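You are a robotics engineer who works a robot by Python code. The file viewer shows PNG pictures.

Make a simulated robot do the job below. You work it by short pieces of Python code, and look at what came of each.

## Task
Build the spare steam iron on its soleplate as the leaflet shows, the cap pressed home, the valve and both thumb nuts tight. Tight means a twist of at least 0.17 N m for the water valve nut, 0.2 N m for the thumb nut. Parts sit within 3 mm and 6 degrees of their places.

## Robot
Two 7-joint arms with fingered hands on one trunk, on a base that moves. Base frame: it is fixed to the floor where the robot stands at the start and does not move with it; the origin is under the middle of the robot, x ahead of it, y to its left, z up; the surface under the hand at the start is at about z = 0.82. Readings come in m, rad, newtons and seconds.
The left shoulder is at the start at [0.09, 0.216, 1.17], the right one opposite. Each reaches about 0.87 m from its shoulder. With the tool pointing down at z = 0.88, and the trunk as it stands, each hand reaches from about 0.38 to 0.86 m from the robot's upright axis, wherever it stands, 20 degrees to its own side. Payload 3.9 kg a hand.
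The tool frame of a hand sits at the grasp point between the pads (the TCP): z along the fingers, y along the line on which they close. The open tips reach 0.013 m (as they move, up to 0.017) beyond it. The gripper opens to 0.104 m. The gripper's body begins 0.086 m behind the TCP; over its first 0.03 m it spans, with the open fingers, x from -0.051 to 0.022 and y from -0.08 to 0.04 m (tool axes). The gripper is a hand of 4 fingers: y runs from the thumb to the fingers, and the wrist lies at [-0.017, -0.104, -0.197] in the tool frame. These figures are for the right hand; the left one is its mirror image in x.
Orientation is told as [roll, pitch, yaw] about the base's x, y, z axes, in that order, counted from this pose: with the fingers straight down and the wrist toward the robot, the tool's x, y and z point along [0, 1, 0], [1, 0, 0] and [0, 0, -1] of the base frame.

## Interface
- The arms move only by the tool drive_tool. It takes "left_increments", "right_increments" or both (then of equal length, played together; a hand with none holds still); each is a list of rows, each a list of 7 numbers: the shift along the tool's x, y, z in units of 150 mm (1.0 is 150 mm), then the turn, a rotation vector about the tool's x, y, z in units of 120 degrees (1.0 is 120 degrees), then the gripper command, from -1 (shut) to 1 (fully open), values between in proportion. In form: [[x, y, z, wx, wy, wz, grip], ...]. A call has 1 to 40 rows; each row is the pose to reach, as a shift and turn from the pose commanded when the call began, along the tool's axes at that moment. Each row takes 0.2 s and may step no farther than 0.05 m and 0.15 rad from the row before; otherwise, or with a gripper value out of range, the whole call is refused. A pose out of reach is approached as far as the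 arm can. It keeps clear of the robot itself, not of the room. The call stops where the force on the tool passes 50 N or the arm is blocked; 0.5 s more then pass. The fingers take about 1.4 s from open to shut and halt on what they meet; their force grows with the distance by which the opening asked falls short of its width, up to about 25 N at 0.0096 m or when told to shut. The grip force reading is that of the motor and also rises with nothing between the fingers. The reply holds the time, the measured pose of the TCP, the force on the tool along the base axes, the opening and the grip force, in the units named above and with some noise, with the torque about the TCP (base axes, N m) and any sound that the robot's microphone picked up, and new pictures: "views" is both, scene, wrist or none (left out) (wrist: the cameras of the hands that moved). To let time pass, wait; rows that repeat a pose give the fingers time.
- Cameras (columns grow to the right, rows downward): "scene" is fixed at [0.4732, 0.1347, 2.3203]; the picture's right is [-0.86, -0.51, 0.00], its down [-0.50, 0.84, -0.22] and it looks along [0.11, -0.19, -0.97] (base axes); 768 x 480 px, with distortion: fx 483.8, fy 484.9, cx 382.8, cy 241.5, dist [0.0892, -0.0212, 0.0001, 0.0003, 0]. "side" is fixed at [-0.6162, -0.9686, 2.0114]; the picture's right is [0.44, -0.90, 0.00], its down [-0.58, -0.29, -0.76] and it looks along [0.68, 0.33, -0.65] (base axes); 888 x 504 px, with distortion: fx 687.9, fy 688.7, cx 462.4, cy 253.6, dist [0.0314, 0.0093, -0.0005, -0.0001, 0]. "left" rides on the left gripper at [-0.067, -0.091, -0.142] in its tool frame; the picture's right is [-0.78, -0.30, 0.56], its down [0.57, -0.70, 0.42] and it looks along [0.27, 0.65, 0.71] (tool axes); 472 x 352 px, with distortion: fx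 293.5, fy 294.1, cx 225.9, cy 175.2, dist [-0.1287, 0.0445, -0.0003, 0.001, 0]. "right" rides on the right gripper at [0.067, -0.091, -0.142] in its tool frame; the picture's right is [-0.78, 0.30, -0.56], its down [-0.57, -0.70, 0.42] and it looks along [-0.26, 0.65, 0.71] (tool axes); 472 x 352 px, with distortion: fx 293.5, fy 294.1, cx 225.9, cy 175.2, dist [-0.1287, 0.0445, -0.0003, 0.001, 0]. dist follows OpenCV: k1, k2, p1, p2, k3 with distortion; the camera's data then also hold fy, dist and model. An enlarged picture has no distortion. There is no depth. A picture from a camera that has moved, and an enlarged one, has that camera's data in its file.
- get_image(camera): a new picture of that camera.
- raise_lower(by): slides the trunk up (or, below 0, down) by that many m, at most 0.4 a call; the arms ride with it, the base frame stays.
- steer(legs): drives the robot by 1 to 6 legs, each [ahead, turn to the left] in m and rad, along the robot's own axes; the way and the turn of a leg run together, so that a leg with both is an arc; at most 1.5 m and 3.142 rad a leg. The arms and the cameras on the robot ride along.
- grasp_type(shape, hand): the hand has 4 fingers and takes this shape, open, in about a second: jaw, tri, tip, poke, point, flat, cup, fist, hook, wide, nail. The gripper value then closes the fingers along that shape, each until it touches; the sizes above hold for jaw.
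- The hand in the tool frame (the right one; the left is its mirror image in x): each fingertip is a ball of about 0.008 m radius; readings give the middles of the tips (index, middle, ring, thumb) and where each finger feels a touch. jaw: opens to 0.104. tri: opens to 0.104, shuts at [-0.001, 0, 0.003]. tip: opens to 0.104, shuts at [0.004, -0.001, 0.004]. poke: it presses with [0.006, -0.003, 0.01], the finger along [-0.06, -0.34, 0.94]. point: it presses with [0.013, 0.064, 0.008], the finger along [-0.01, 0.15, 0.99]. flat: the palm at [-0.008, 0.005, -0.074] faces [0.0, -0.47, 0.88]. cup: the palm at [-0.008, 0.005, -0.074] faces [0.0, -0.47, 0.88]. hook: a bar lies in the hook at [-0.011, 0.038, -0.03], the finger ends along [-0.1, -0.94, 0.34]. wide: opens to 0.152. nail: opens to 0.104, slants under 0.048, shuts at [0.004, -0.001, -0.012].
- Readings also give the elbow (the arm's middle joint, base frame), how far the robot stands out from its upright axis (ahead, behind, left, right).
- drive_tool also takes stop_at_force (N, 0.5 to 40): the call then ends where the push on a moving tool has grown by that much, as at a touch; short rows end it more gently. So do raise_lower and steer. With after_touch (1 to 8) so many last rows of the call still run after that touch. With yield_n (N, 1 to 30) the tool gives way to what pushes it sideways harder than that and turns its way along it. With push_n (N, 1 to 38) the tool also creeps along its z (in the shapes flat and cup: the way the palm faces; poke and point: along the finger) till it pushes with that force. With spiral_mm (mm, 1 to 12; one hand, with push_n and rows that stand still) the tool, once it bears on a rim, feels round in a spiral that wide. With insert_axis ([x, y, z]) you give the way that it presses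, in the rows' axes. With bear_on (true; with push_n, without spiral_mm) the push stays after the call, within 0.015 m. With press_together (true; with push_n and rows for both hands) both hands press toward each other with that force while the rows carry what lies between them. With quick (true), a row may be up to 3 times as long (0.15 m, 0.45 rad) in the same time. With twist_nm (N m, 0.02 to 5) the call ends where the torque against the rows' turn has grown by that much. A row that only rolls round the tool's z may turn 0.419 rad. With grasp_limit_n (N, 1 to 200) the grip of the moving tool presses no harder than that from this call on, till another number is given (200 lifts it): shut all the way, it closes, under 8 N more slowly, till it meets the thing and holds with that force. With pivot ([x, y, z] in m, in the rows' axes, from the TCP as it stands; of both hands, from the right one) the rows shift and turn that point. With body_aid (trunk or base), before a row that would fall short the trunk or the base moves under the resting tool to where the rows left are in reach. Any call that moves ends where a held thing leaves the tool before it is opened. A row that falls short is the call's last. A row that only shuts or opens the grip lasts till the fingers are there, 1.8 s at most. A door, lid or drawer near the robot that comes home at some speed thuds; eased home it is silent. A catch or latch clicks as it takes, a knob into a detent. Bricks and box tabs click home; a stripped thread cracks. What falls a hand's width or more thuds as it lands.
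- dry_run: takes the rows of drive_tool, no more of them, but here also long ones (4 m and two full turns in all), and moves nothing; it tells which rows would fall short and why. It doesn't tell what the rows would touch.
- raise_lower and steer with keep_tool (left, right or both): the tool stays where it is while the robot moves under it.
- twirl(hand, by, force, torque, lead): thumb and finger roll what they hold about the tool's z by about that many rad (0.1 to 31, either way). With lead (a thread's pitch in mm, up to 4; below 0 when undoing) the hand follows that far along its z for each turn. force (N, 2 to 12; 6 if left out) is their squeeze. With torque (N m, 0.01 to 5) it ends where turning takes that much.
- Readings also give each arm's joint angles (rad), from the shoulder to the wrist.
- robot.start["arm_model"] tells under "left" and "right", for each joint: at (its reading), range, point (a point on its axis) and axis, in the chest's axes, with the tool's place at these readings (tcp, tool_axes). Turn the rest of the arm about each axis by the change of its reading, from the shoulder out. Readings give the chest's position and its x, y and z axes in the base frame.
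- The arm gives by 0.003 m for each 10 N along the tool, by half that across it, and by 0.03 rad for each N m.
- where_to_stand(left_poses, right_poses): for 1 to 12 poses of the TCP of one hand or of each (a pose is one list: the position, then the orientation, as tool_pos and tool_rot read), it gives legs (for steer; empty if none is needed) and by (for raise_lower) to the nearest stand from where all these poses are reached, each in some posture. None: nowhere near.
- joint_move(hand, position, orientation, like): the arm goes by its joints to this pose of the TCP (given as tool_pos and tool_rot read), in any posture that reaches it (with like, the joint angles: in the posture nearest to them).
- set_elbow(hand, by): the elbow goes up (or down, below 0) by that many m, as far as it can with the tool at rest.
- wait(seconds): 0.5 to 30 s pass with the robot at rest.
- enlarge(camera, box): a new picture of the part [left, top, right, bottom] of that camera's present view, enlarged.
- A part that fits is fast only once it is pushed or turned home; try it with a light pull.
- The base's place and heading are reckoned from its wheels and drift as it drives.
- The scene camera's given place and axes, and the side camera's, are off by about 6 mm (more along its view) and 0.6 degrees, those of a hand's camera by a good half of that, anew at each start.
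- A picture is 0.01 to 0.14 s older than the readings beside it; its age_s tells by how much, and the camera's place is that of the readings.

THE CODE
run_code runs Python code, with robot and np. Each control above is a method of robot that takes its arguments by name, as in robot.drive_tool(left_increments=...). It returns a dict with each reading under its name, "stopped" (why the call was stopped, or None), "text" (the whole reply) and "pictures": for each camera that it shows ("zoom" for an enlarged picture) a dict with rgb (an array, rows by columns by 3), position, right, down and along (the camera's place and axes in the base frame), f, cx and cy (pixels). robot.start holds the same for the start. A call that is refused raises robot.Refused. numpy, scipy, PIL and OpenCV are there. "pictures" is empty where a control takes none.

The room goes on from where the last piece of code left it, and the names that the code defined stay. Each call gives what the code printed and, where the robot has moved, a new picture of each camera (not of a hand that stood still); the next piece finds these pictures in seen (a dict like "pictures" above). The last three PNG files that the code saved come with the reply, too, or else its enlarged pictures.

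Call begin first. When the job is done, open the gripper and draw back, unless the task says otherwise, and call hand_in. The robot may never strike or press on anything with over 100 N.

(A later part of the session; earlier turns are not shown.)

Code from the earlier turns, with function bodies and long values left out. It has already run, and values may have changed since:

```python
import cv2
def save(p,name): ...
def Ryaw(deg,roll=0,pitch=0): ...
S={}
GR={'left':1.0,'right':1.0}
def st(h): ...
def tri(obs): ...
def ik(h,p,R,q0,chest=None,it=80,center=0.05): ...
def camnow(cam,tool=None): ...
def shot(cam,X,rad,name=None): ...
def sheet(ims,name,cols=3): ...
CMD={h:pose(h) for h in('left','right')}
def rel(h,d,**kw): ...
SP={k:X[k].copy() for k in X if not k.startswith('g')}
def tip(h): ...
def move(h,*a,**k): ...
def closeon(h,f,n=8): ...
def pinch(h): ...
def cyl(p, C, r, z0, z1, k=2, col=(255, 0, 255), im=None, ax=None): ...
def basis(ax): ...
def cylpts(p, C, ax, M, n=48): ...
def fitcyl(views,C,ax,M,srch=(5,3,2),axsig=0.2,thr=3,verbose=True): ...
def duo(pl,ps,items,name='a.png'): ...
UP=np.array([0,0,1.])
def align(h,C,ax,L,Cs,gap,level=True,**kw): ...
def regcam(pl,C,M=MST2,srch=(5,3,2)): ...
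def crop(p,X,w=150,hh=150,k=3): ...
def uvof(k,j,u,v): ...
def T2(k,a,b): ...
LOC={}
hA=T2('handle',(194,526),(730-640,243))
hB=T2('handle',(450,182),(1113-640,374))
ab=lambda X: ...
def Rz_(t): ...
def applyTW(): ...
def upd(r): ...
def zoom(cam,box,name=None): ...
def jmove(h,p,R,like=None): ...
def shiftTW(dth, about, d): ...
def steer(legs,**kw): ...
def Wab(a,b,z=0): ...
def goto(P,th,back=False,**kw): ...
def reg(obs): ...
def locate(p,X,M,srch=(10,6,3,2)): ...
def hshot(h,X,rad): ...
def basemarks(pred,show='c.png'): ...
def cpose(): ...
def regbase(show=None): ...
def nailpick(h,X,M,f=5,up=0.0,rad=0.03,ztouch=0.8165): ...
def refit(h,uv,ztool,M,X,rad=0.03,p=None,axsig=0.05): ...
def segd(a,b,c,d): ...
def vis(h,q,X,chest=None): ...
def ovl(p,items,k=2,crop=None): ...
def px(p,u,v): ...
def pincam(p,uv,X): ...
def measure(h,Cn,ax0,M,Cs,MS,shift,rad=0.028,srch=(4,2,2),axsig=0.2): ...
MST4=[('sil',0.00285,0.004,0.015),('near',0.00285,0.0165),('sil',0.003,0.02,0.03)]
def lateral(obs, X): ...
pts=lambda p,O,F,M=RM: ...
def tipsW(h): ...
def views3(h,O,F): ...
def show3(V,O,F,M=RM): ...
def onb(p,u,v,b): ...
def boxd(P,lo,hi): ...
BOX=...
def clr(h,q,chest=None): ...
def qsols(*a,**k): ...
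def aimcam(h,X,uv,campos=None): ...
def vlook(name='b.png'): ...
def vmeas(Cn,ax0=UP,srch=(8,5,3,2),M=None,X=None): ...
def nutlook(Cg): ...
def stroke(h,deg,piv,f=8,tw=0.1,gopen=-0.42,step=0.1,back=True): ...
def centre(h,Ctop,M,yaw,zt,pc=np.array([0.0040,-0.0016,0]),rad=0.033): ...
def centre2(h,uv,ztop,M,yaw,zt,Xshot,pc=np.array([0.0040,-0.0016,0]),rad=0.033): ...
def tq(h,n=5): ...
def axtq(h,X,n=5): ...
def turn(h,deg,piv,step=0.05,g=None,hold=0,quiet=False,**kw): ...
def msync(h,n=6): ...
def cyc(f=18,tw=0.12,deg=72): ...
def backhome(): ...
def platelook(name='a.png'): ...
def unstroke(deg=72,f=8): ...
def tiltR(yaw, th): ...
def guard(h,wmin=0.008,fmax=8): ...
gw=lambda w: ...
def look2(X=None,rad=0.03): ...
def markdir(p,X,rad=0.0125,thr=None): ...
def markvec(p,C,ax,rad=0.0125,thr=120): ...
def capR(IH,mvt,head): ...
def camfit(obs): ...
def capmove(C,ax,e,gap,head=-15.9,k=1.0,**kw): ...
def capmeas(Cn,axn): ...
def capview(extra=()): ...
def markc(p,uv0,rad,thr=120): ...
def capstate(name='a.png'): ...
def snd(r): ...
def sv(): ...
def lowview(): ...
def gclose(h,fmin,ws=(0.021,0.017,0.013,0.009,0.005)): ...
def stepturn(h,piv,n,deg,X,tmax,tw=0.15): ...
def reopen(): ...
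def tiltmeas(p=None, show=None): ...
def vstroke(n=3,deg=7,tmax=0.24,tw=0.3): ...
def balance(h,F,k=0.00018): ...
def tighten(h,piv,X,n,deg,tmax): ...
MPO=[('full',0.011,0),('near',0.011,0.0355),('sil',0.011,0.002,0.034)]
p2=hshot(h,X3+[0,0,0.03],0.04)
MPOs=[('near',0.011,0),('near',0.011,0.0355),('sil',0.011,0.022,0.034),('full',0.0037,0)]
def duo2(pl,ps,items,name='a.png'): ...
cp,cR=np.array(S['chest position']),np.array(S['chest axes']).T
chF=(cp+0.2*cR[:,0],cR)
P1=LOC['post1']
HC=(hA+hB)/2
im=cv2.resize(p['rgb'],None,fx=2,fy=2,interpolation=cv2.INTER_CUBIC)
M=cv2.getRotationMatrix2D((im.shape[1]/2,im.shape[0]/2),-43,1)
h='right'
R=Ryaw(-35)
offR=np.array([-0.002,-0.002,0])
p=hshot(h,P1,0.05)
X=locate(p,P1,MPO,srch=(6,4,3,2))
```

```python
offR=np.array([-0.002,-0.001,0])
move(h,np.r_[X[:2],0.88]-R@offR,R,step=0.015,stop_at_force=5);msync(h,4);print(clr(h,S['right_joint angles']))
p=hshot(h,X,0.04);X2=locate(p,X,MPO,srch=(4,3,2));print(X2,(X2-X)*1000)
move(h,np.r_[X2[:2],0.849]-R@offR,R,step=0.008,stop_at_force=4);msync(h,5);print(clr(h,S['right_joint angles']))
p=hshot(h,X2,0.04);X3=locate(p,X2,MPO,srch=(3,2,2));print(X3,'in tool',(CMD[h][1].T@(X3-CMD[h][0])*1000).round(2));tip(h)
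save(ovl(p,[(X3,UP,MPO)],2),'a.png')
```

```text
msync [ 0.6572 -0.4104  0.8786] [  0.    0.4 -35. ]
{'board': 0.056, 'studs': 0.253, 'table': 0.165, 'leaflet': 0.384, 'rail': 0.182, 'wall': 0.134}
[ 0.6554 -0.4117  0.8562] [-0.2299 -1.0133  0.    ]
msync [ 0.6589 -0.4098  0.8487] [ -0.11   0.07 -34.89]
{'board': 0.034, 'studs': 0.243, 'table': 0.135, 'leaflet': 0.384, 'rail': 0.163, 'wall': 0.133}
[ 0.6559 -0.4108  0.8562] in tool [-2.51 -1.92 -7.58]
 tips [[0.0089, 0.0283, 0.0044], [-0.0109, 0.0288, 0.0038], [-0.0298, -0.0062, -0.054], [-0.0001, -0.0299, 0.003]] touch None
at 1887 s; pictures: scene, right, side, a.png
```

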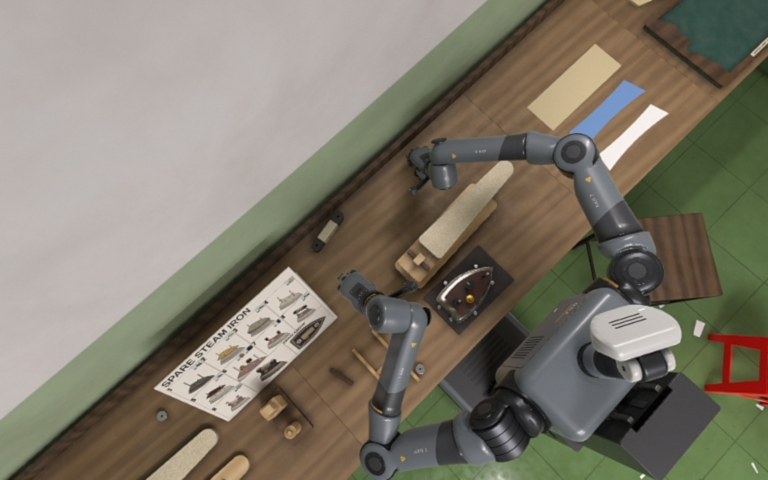

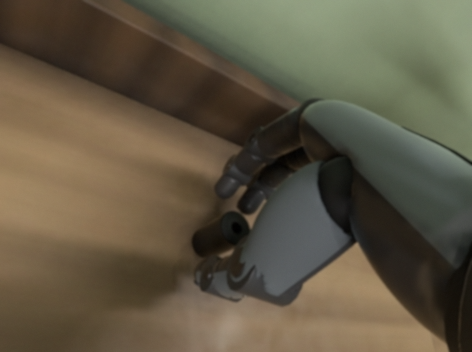

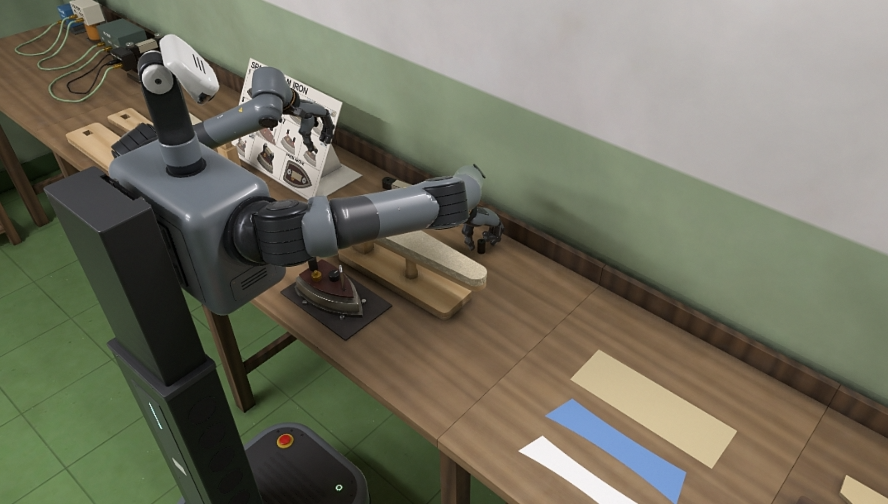

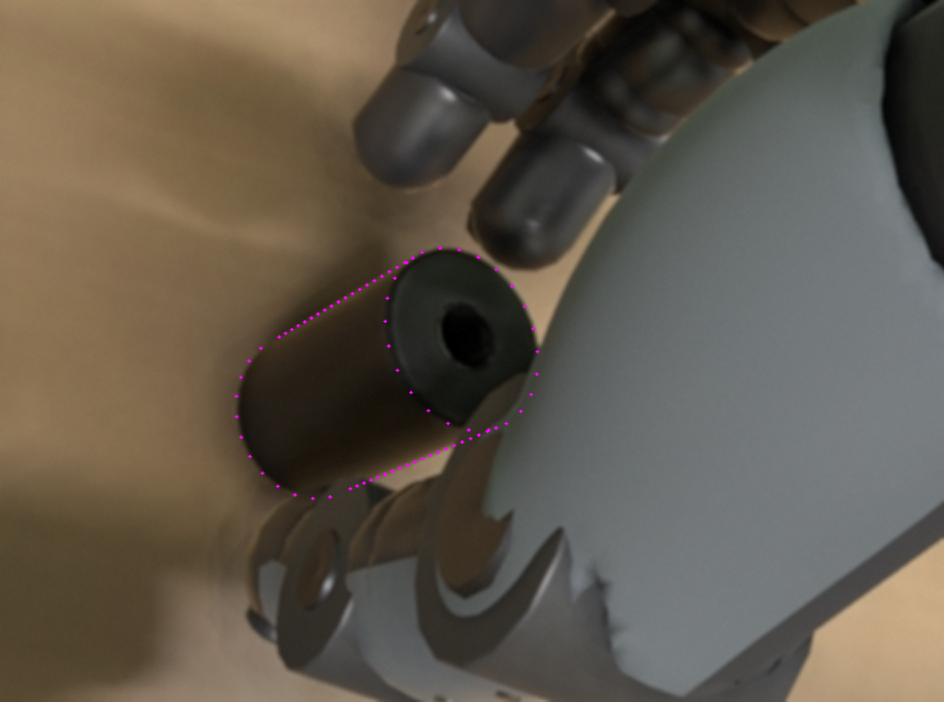

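```python
closeon(h,5);closeon(h,12,n=3)
assert S[h+'_finger_force']>9
rel(h,[0,0,0.03],step=0.008);msync(h,4);tip(h)
p2=hshot(h,X3+[0,0,0.02],0.04)
rel(h,[0,0,0.2],step=0.03);tip(h);st(h)
save(ovl(p2,[(X3+[0,0,0.03],UP,MPO)],2),'a.png')
```

```text
right pos [ 0.6589 -0.4098  0.8488] rpy [ -0.11   0.   -34.89] F [-0.1, 0.2, 0.3] T [0.04, -0.01, -0.01] w 0.0147 gf 3.7 stop None
 tips [[0.0075, 0.0119, 0.0044], [-0.0106, 0.0138, 0.0037], [-0.0302, -0.0056, -0.0607], [0.0004, -0.0182, 0.0028]] touch [[0.0037, 0.0056, 0.0033], [-0.0088, 0.0086, 0.0039], None, [-0.0014, -0.0116, 0.0028]]
right pos [ 0.6588 -0.4098  0.8488] rpy [ -0.11   0.11 -34.89] F [-0.9, 0.5, -1.5] T [-0.01, 0.0, 0.0] w 0.0116 gf 9.0 stop None
 tips [[0.0072, 0.0106, 0.0036], [-0.0112, 0.013, 0.0036], [-0.0298, -0.0035, -0.0646], [-0.0019, -0.0176, 0.0036]] touch [[0.0038, 0.0058, 0.004], [-0.0101, 0.0078, 0.0041], None, [-0.0017, -0.0106, 0.003]]
Traceback (most recent call last):
  File "code270", line 2, in <module>
    assert S[h+'_finger_force']>9
           ^^^^^^^^^^^^^^^^^^^^^^
AssertionError
at 1897 s; pictures: scene, right, side
```

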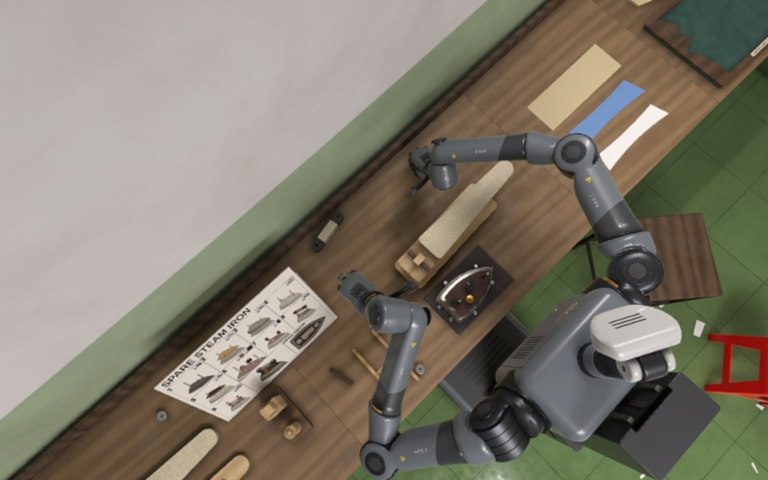

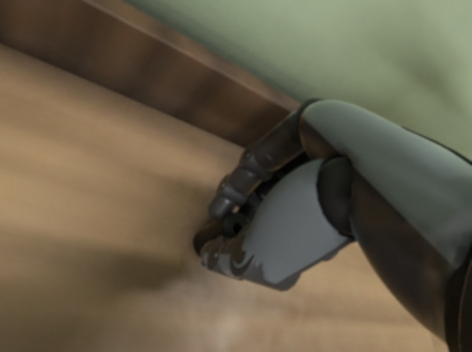

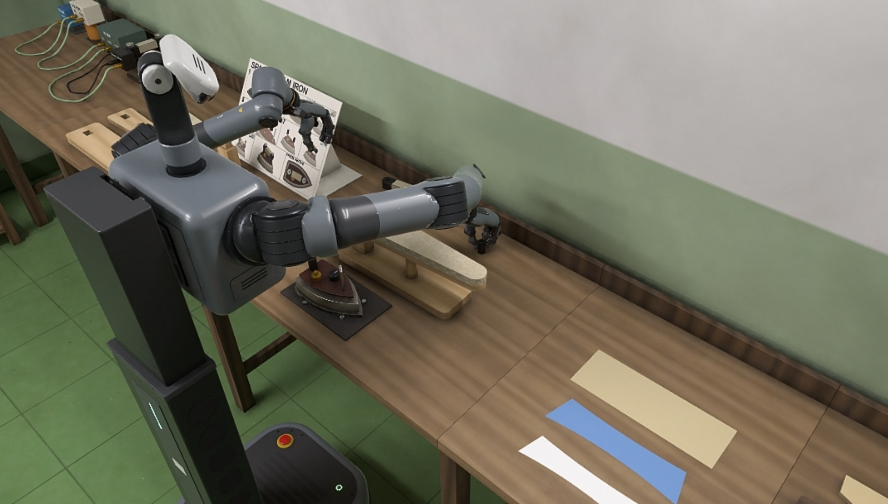

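```python
rel(h,[0,0,0.03],step=0.008);msync(h,3);tip(h)
p2=hshot(h,X3+[0,0,0.02],0.04)
rel(h,[0,0,0.19],step=0.03);tip(h);st(h)
move(h,[0.53,-0.30,1.08],Ryaw(-20),step=0.03,check=True);tip(h);st(h);print(S['right_joint angles'])
save(ovl(p2,[(X3+[0,0,0.03],UP,MPO)],2),'a.png')
# look at the handle with the left camera meanwhile
pH=hshot('left',HC,0.09);save(cv2.resize(pH['rgb'],None,fx=2,fy=2,interpolation=cv2.INTER_CUBIC),'b.png')
steer([[-0.2,0]]);regbase(None);tip(h);st(h);st('left')
```

```text
msync [ 0.658  -0.4117  0.8785] [ -0.11   0.   -34.89]
 tips [[0.0072, 0.0106, 0.0036], [-0.0112, 0.013, 0.0036], [-0.0298, -0.0035, -0.0646], [0.001, -0.0158, 0.0019]] touch [[0.0053, 0.0059, 0.0037], [-0.0092, 0.0082, 0.0043], None, [-0.0014, -0.0109, 0.0035]]
 tips [[0.0072, 0.0106, 0.0036], [-0.0112, 0.013, 0.0036], [-0.0298, -0.0035, -0.0646], [-0.0001, -0.0177, 0.0031]] touch [[0.0039, 0.0066, 0.0041], [-0.0102, 0.0077, 0.0028], None, [-0.002, -0.0108, 0.003]]
right pos [ 0.6573 -0.4112  1.0709] rpy [ -0.11   0.   -34.89] F [0.0, -0.9, 0.9] T [-0.02, 0.0, 0.0] w 0.0133 gf 8.2 stop None
 tips [[0.0072, 0.0106, 0.0036], [-0.0112, 0.0138, 0.0035], [-0.0298, -0.0035, -0.0646], [-0.0003, -0.0174, 0.0029]] touch [[0.0041, 0.0061, 0.0043], [-0.0101, 0.0077, 0.0029], None, [-0.0015, -0.011, 0.003]]
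right pos [ 0.5292 -0.3014  1.0811] rpy [ -0.23   0.11 -19.99] F [0.6, -0.1, 0.3] T [-0.02, -0.02, -0.01] w 0.0132 gf 9.1 stop None
[1.785, 1.292, -1.604, 2.046, -1.89, 1.171, -1.805]
base ab [ 0.0495 -0.5017] heading -15.24
dth deg nan d mm [nan nan nan] res [nan nan]
NOT applied
 tips [[0.0072, 0.0106, 0.0036], [-0.0112, 0.0138, 0.0035], [-0.0298, -0.0035, -0.0646], [-0.0003, -0.0174, 0.0029]] touch [[0.0036, 0.0056, 0.0039], [-0.0102, 0.0078, 0.0028], None, [-0.0016, -0.0114, 0.0024]]
right pos [ 0.3343 -0.253   1.0792] rpy [  0.23   0.   -20.39] F [-0.1, 0.1, -1.1] T [0.02, 0.04, 0.01] w 0.0132 gf 8.9 stop None
left pos [0.402  0.074  1.0705] rpy [  0.11   0.06 -10.42] F [0.2, -0.5, -0.2] T [0.01, 0.03, -0.01] w 0.0296 gf 0.0 stop None
at 1905 s; pictures: scene, right, left, side, a.png, b.png
```

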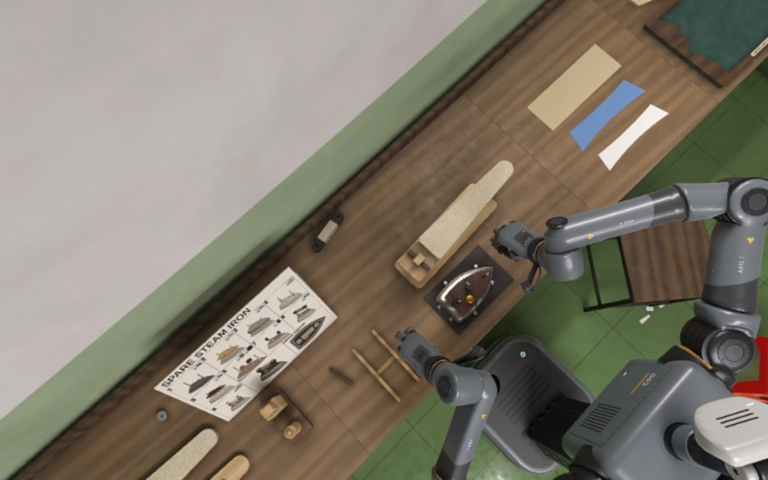

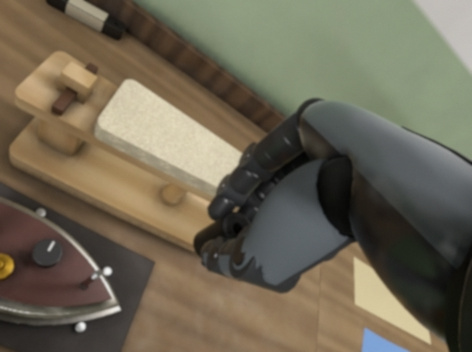

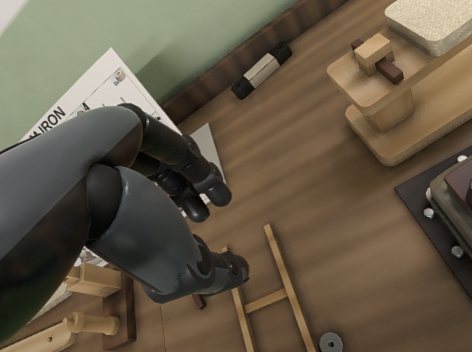

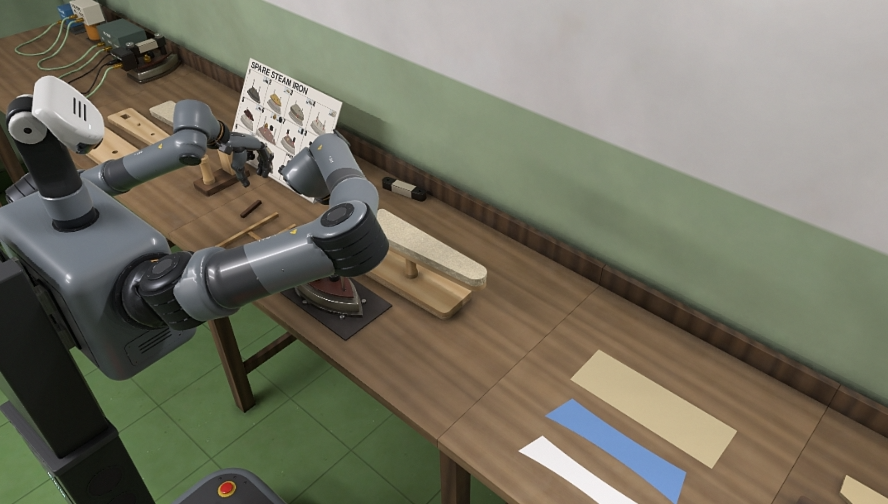

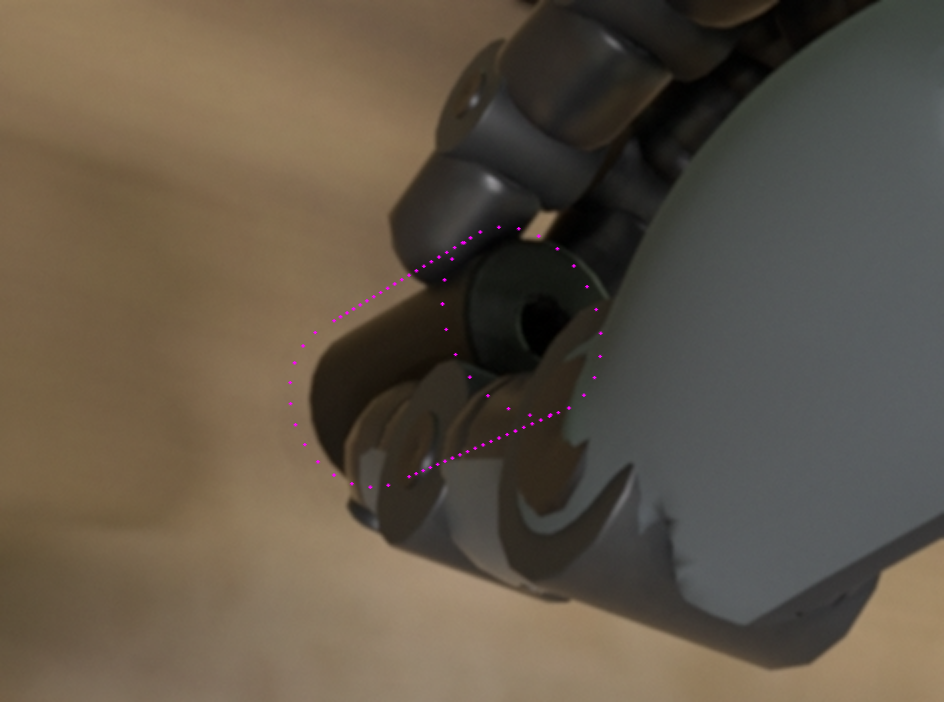

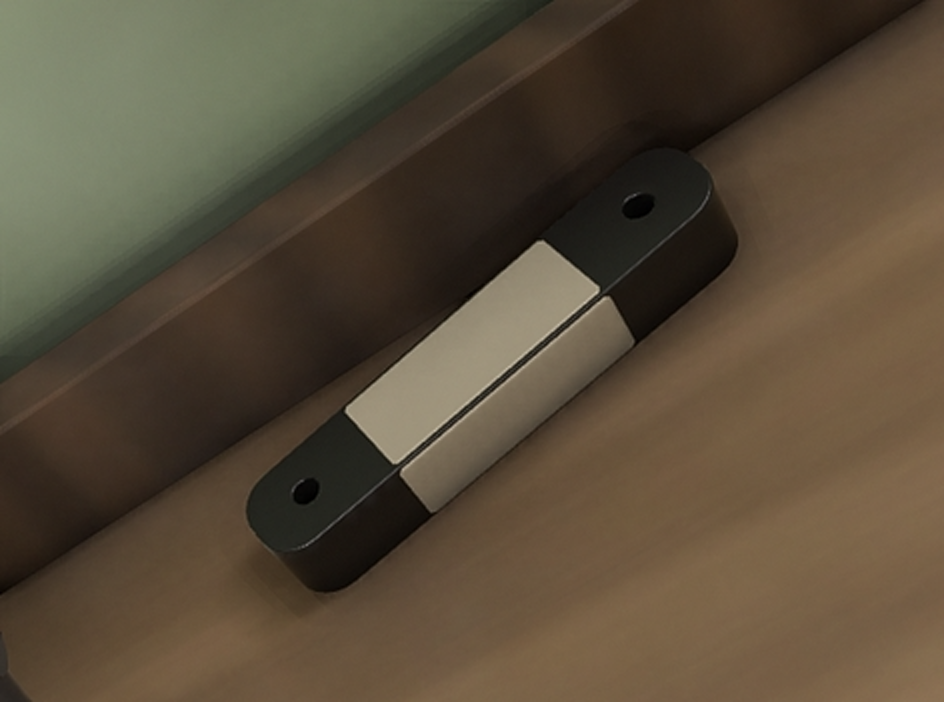

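```python
inh=np.array([-0.004,-0.003,-0.0075])
h='left';msync(h,2)
PL2=np.array([0.41,0.0,0.975]);RLo=tiltR(-88,56)
move(h,PL2,RLo,via=[([0.41,0.01,1.05],tiltR(-70,30))],check=True);msync(h,3);print(clr(h,S['left_joint angles']),camnow('left')['position'])
h='right';msync(h,2);Rp=Ryaw(-10)
move(h,np.r_[SP['F'][:2],1.02]-Rp@np.r_[inh[:2],0],Rp,step=0.02,check=True);msync(h,4);tip(h)
Cn=CMD[h][0]+CMD[h][1]@inh
pr=hshot(h,(Cn+SP['F'])/2,0.05);pl=hshot('left',(Cn+SP['F'])/2,0.055)
sheet([ovl(pr,[(Cn,UP,MPOs),(SP['F'],UP,MST4)],2),ovl(pl,[(Cn,UP,MPOs),(SP['F'],UP,MST4)],2)],'a.png',2)
```

```text
msync [0.3987 0.0752 1.07  ] [  0.11  -0.09 -10.4 ]
msync [ 0.4106 -0.0008  0.9759] [ -0.32 -56.11 -87.85]
{'board': 0.206, 'studs': 0.226, 'table': 0.124, 'leaflet': 0.2, 'rail': 0.449, 'wall': 0.46} [0.3352 0.1677 0.9765]
msync [ 0.3318 -0.2519  1.0806] [  0.17  -0.06 -20.39]
msync [ 0.3281 -0.1994  1.0195] [ 0.06  0.07 -9.97]
 tips [[0.0072, 0.0106, 0.0036], [-0.0112, 0.0138, 0.0035], [-0.0298, -0.0035, -0.0646], [-0.0003, -0.0174, 0.0029]] touch [[0.0049, 0.0063, 0.0025], [-0.0104, 0.0076, 0.0027], None, [-0.0018, -0.0111, 0.0032]]
at 1914 s; pictures: scene, right, left, side, a.png
```

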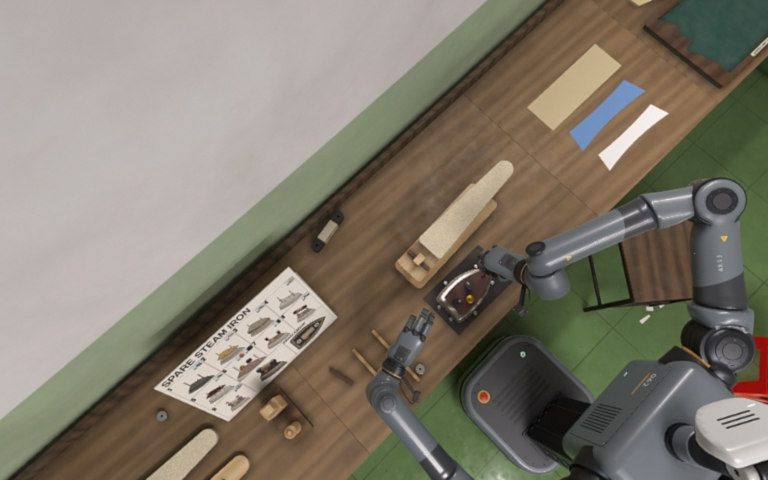

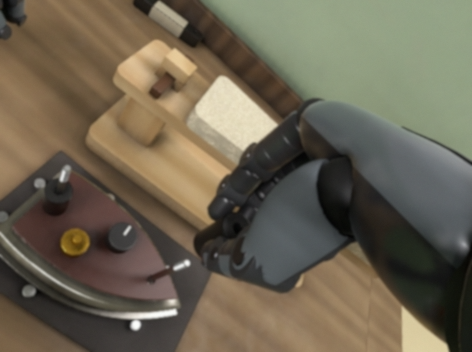

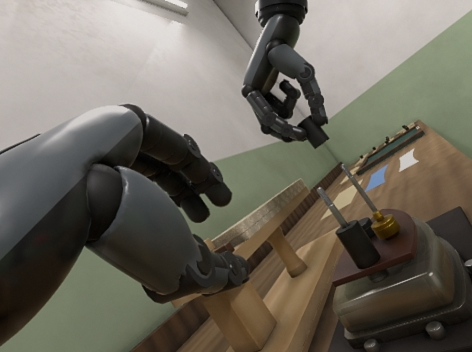

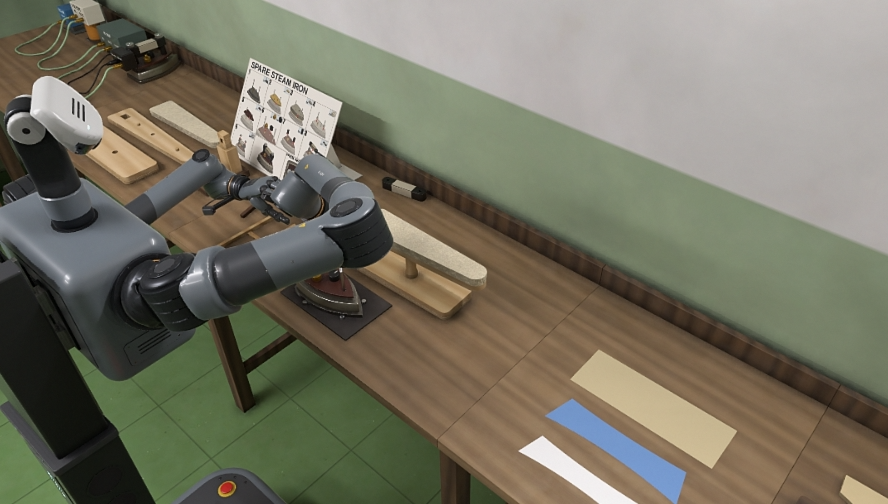

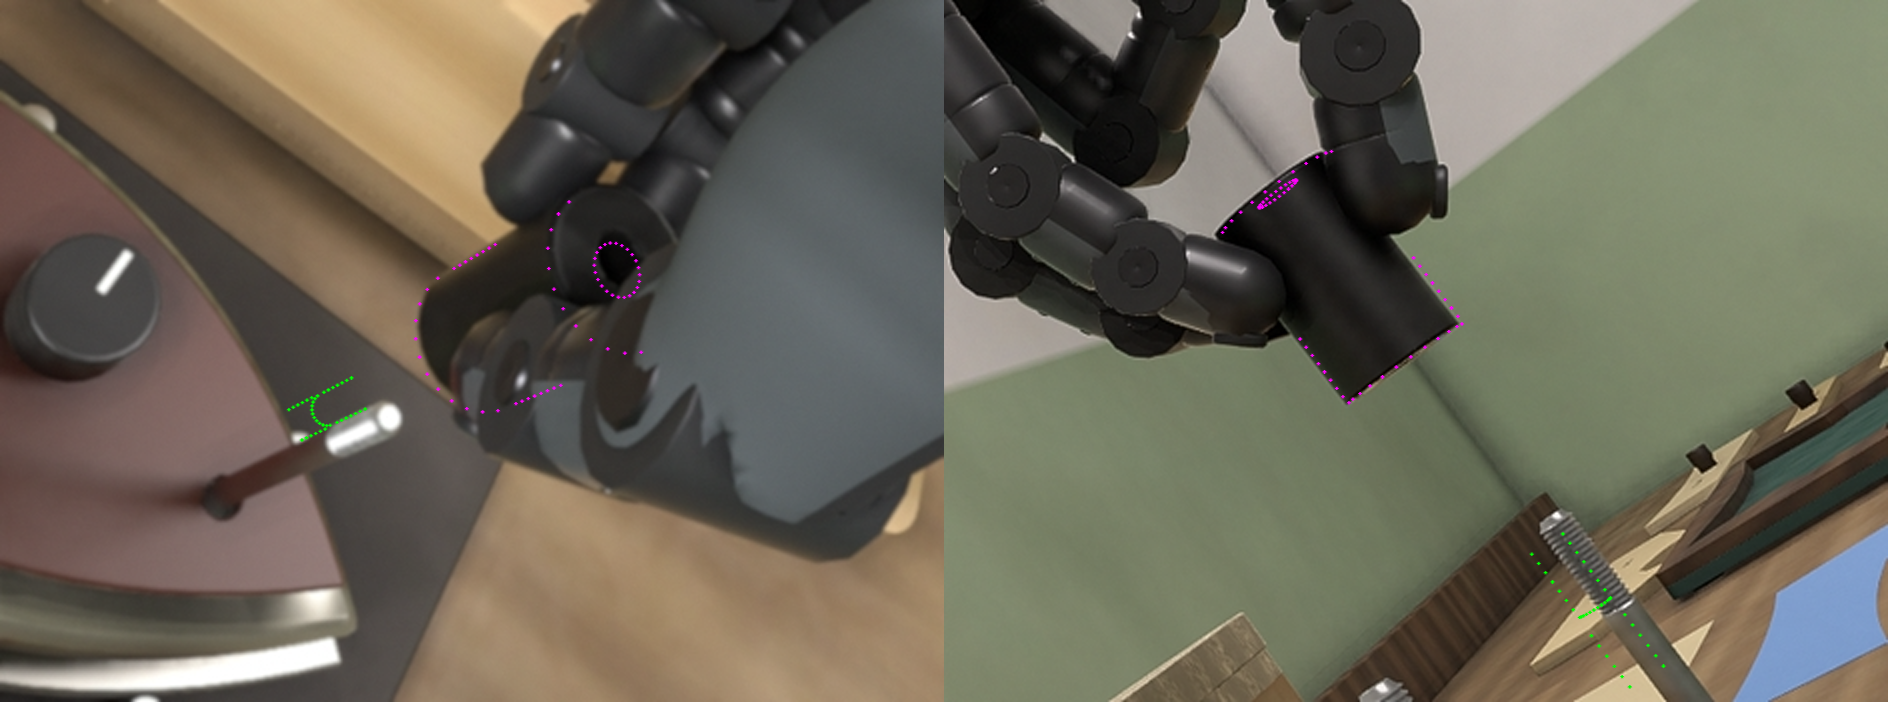

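```python
XF=SP['F']
qr=pincam(pr,px(pr,390,416),XF);ql=pincam(pl,px(pl,1551-944,516),XF)
Ct,res=tri([(qr,px(pr,621,257)),(ql,px(pl,1272-944,194))]);print(Ct,res)
C,ax=fitcyl([qr,ql],Ct,UP,MPOs,srch=(4,3,2,1.5))
print('bottom - stud',((C-ax*0.0355-XF)*1000).round(2),'in tool',(CMD[h][1].T@(C-CMD[h][0])*1000).round(2))
sheet([ovl(qr,[(C,ax,MPOs),(XF,UP,MST4)],2),ovl(ql,[(C,ax,MPOs),(XF,UP,MST4)],2)],'b.png',2)
Cn=align(h,C,ax,0.0355,XF,0.015);msync(h,3)
regbase(None)
pr=hshot(h,(Cn+XF)/2,0.04);pl=hshot('left',(Cn+XF)/2-[0,0,0.005],0.045)
sheet([ovl(pr,[(Cn,UP,MPOs),(XF,UP,MST4)],2),ovl(pl,[(Cn,UP,MPOs),(XF,UP,MST4)],2)],'a.png',2)
```

```text
pin shift [ 3.52  4.7  -0.79]
pin shift [ 3.05 -0.15  0.69]
[ 0.3287 -0.1976  1.0275] [0.0004 0.0004]
fit C [ 0.3289 -0.1976  1.0276] tilt xy deg [1.5 0.8] med res px 0.26
bottom - stud [ 4.34  2.93 33.65] in tool [ 1.98  0.43 -8.17]
msync [ 0.3216 -0.2031  1.002 ] [ 1.09 -1.32 -9.97]
dth deg 0.33 d mm [2.6 2.3 0. ] res [0.03 0.03]
at 1915 s; pictures: scene, right, side, b.png, a.png
```

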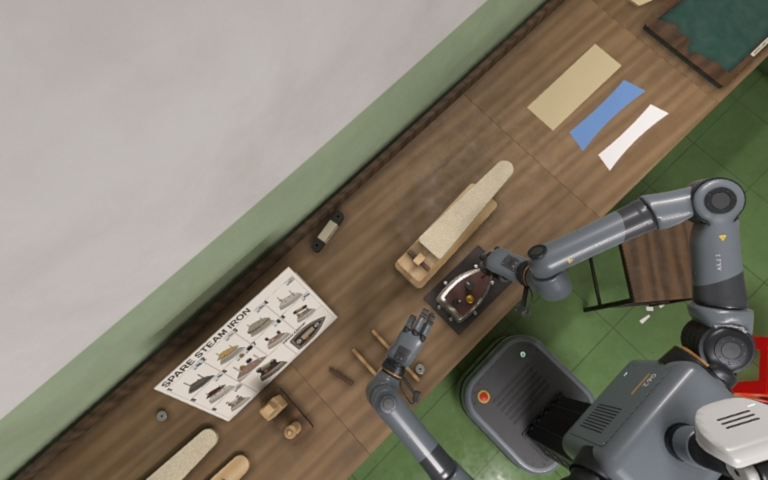

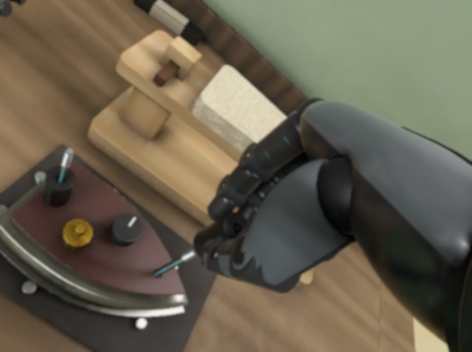

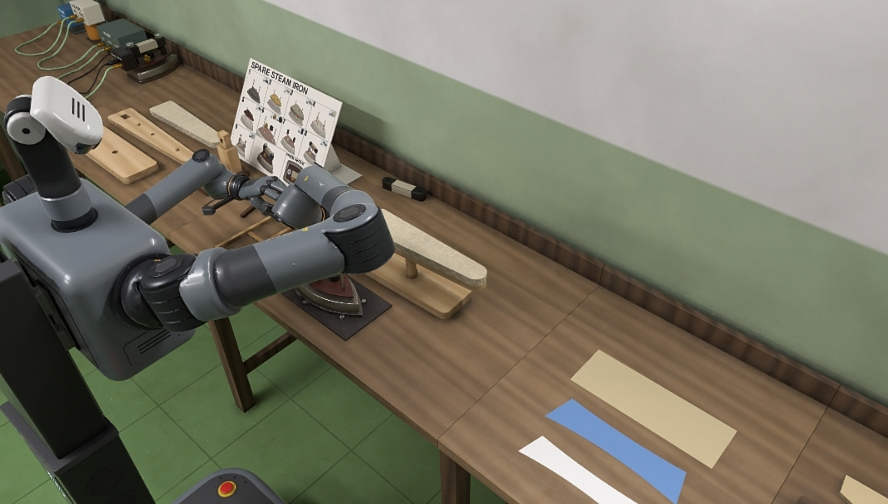

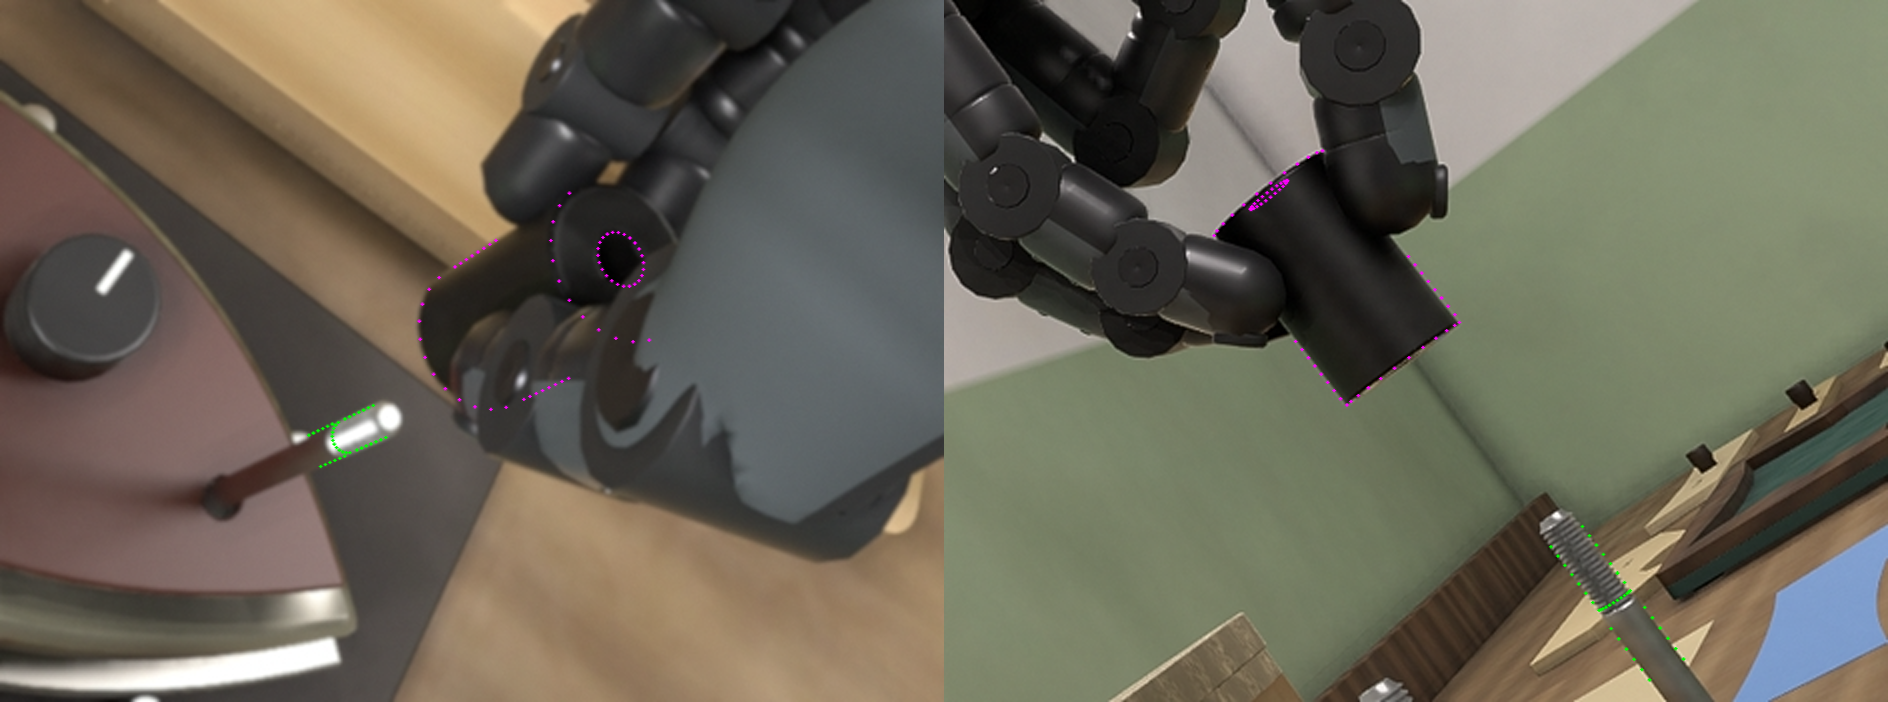

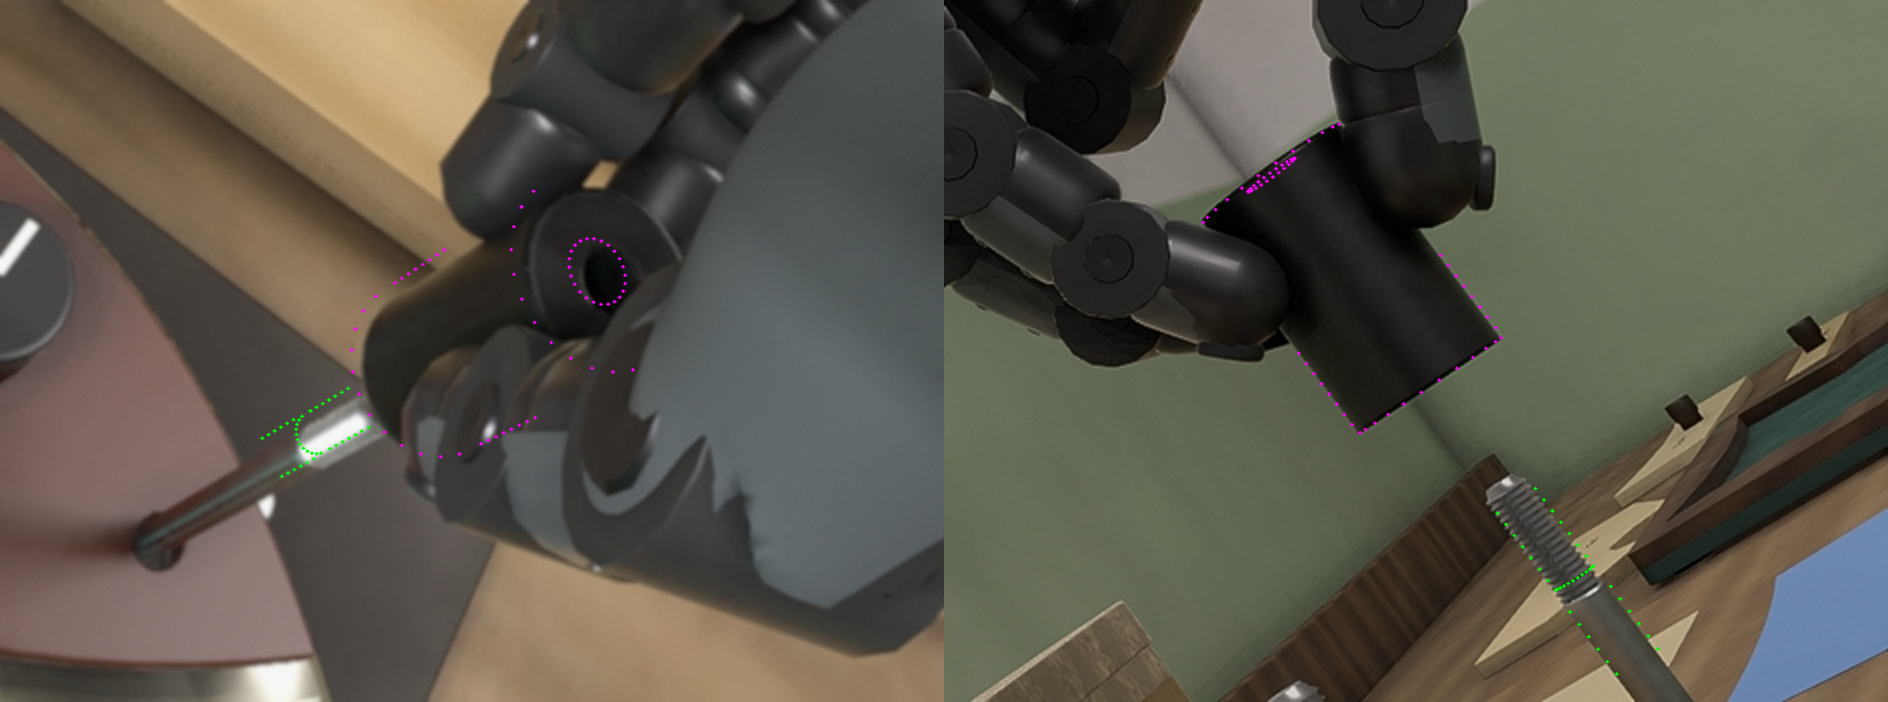

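```python
MST5=[('sil',0.00275,0.004,0.016),('near',0.003,0.018),('sil',0.003,0.02,0.035)]
ql=pincam(pl,px(pl,1499-944,483),XF);qr=regcam(pr,XF,MST5,srch=(3,2,1.5))
C,ax=fitcyl([qr,ql],Cn,UP,MPOs,srch=(4,3,2,1.5));e=C-ax*0.0355-XF
print('bottom - stud',(e*1000).round(2),'in tool',(CMD[h][1].T@(C-CMD[h][0])*1000).round(2));inh=CMD[h][1].T@(C-CMD[h][0])
sheet([ovl(qr,[(C,ax,MPOs),(XF,UP,MST5)],2),ovl(ql,[(C,ax,MPOs),(XF,UP,MST5)],2)],'b.png',2)
shl=ql['position']-pl['position']
assert np.linalg.norm(e[:2])<0.003
rel(h,[-e[0],-e[1],0.003-e[2]],step=0.005);msync(h,2)
Cn=CMD[h][0]+CMD[h][1]@inh
pr=hshot(h,(Cn+XF)/2,0.04);pl=hshot('left',(Cn+XF)/2-[0,0,0.008],0.045);pl['position']=pl['position']+shl
sheet([ovl(pr,[(Cn,UP,MPOs),(XF,UP,MST5)],2),ovl(pl,[(Cn,UP,MPOs),(XF,UP,MST5)],2)],'a.png',2)
```

```text
pin shift [-0.39 -0.03  0.87]
cam shift [ 2.47 -0.88  1.52]
fit C [ 0.3233 -0.2011  1.0109] tilt xy deg [-0.   3.4] med res px 0.66
bottom - stud [-0.29 -2.17 16.94] in tool [-2.25 -1.19 -8.93]
msync [ 0.3254 -0.196   0.9885] [ 1.09 -1.32 -9.63]
at 1917 s; pictures: scene, right, side, b.png, a.png
```

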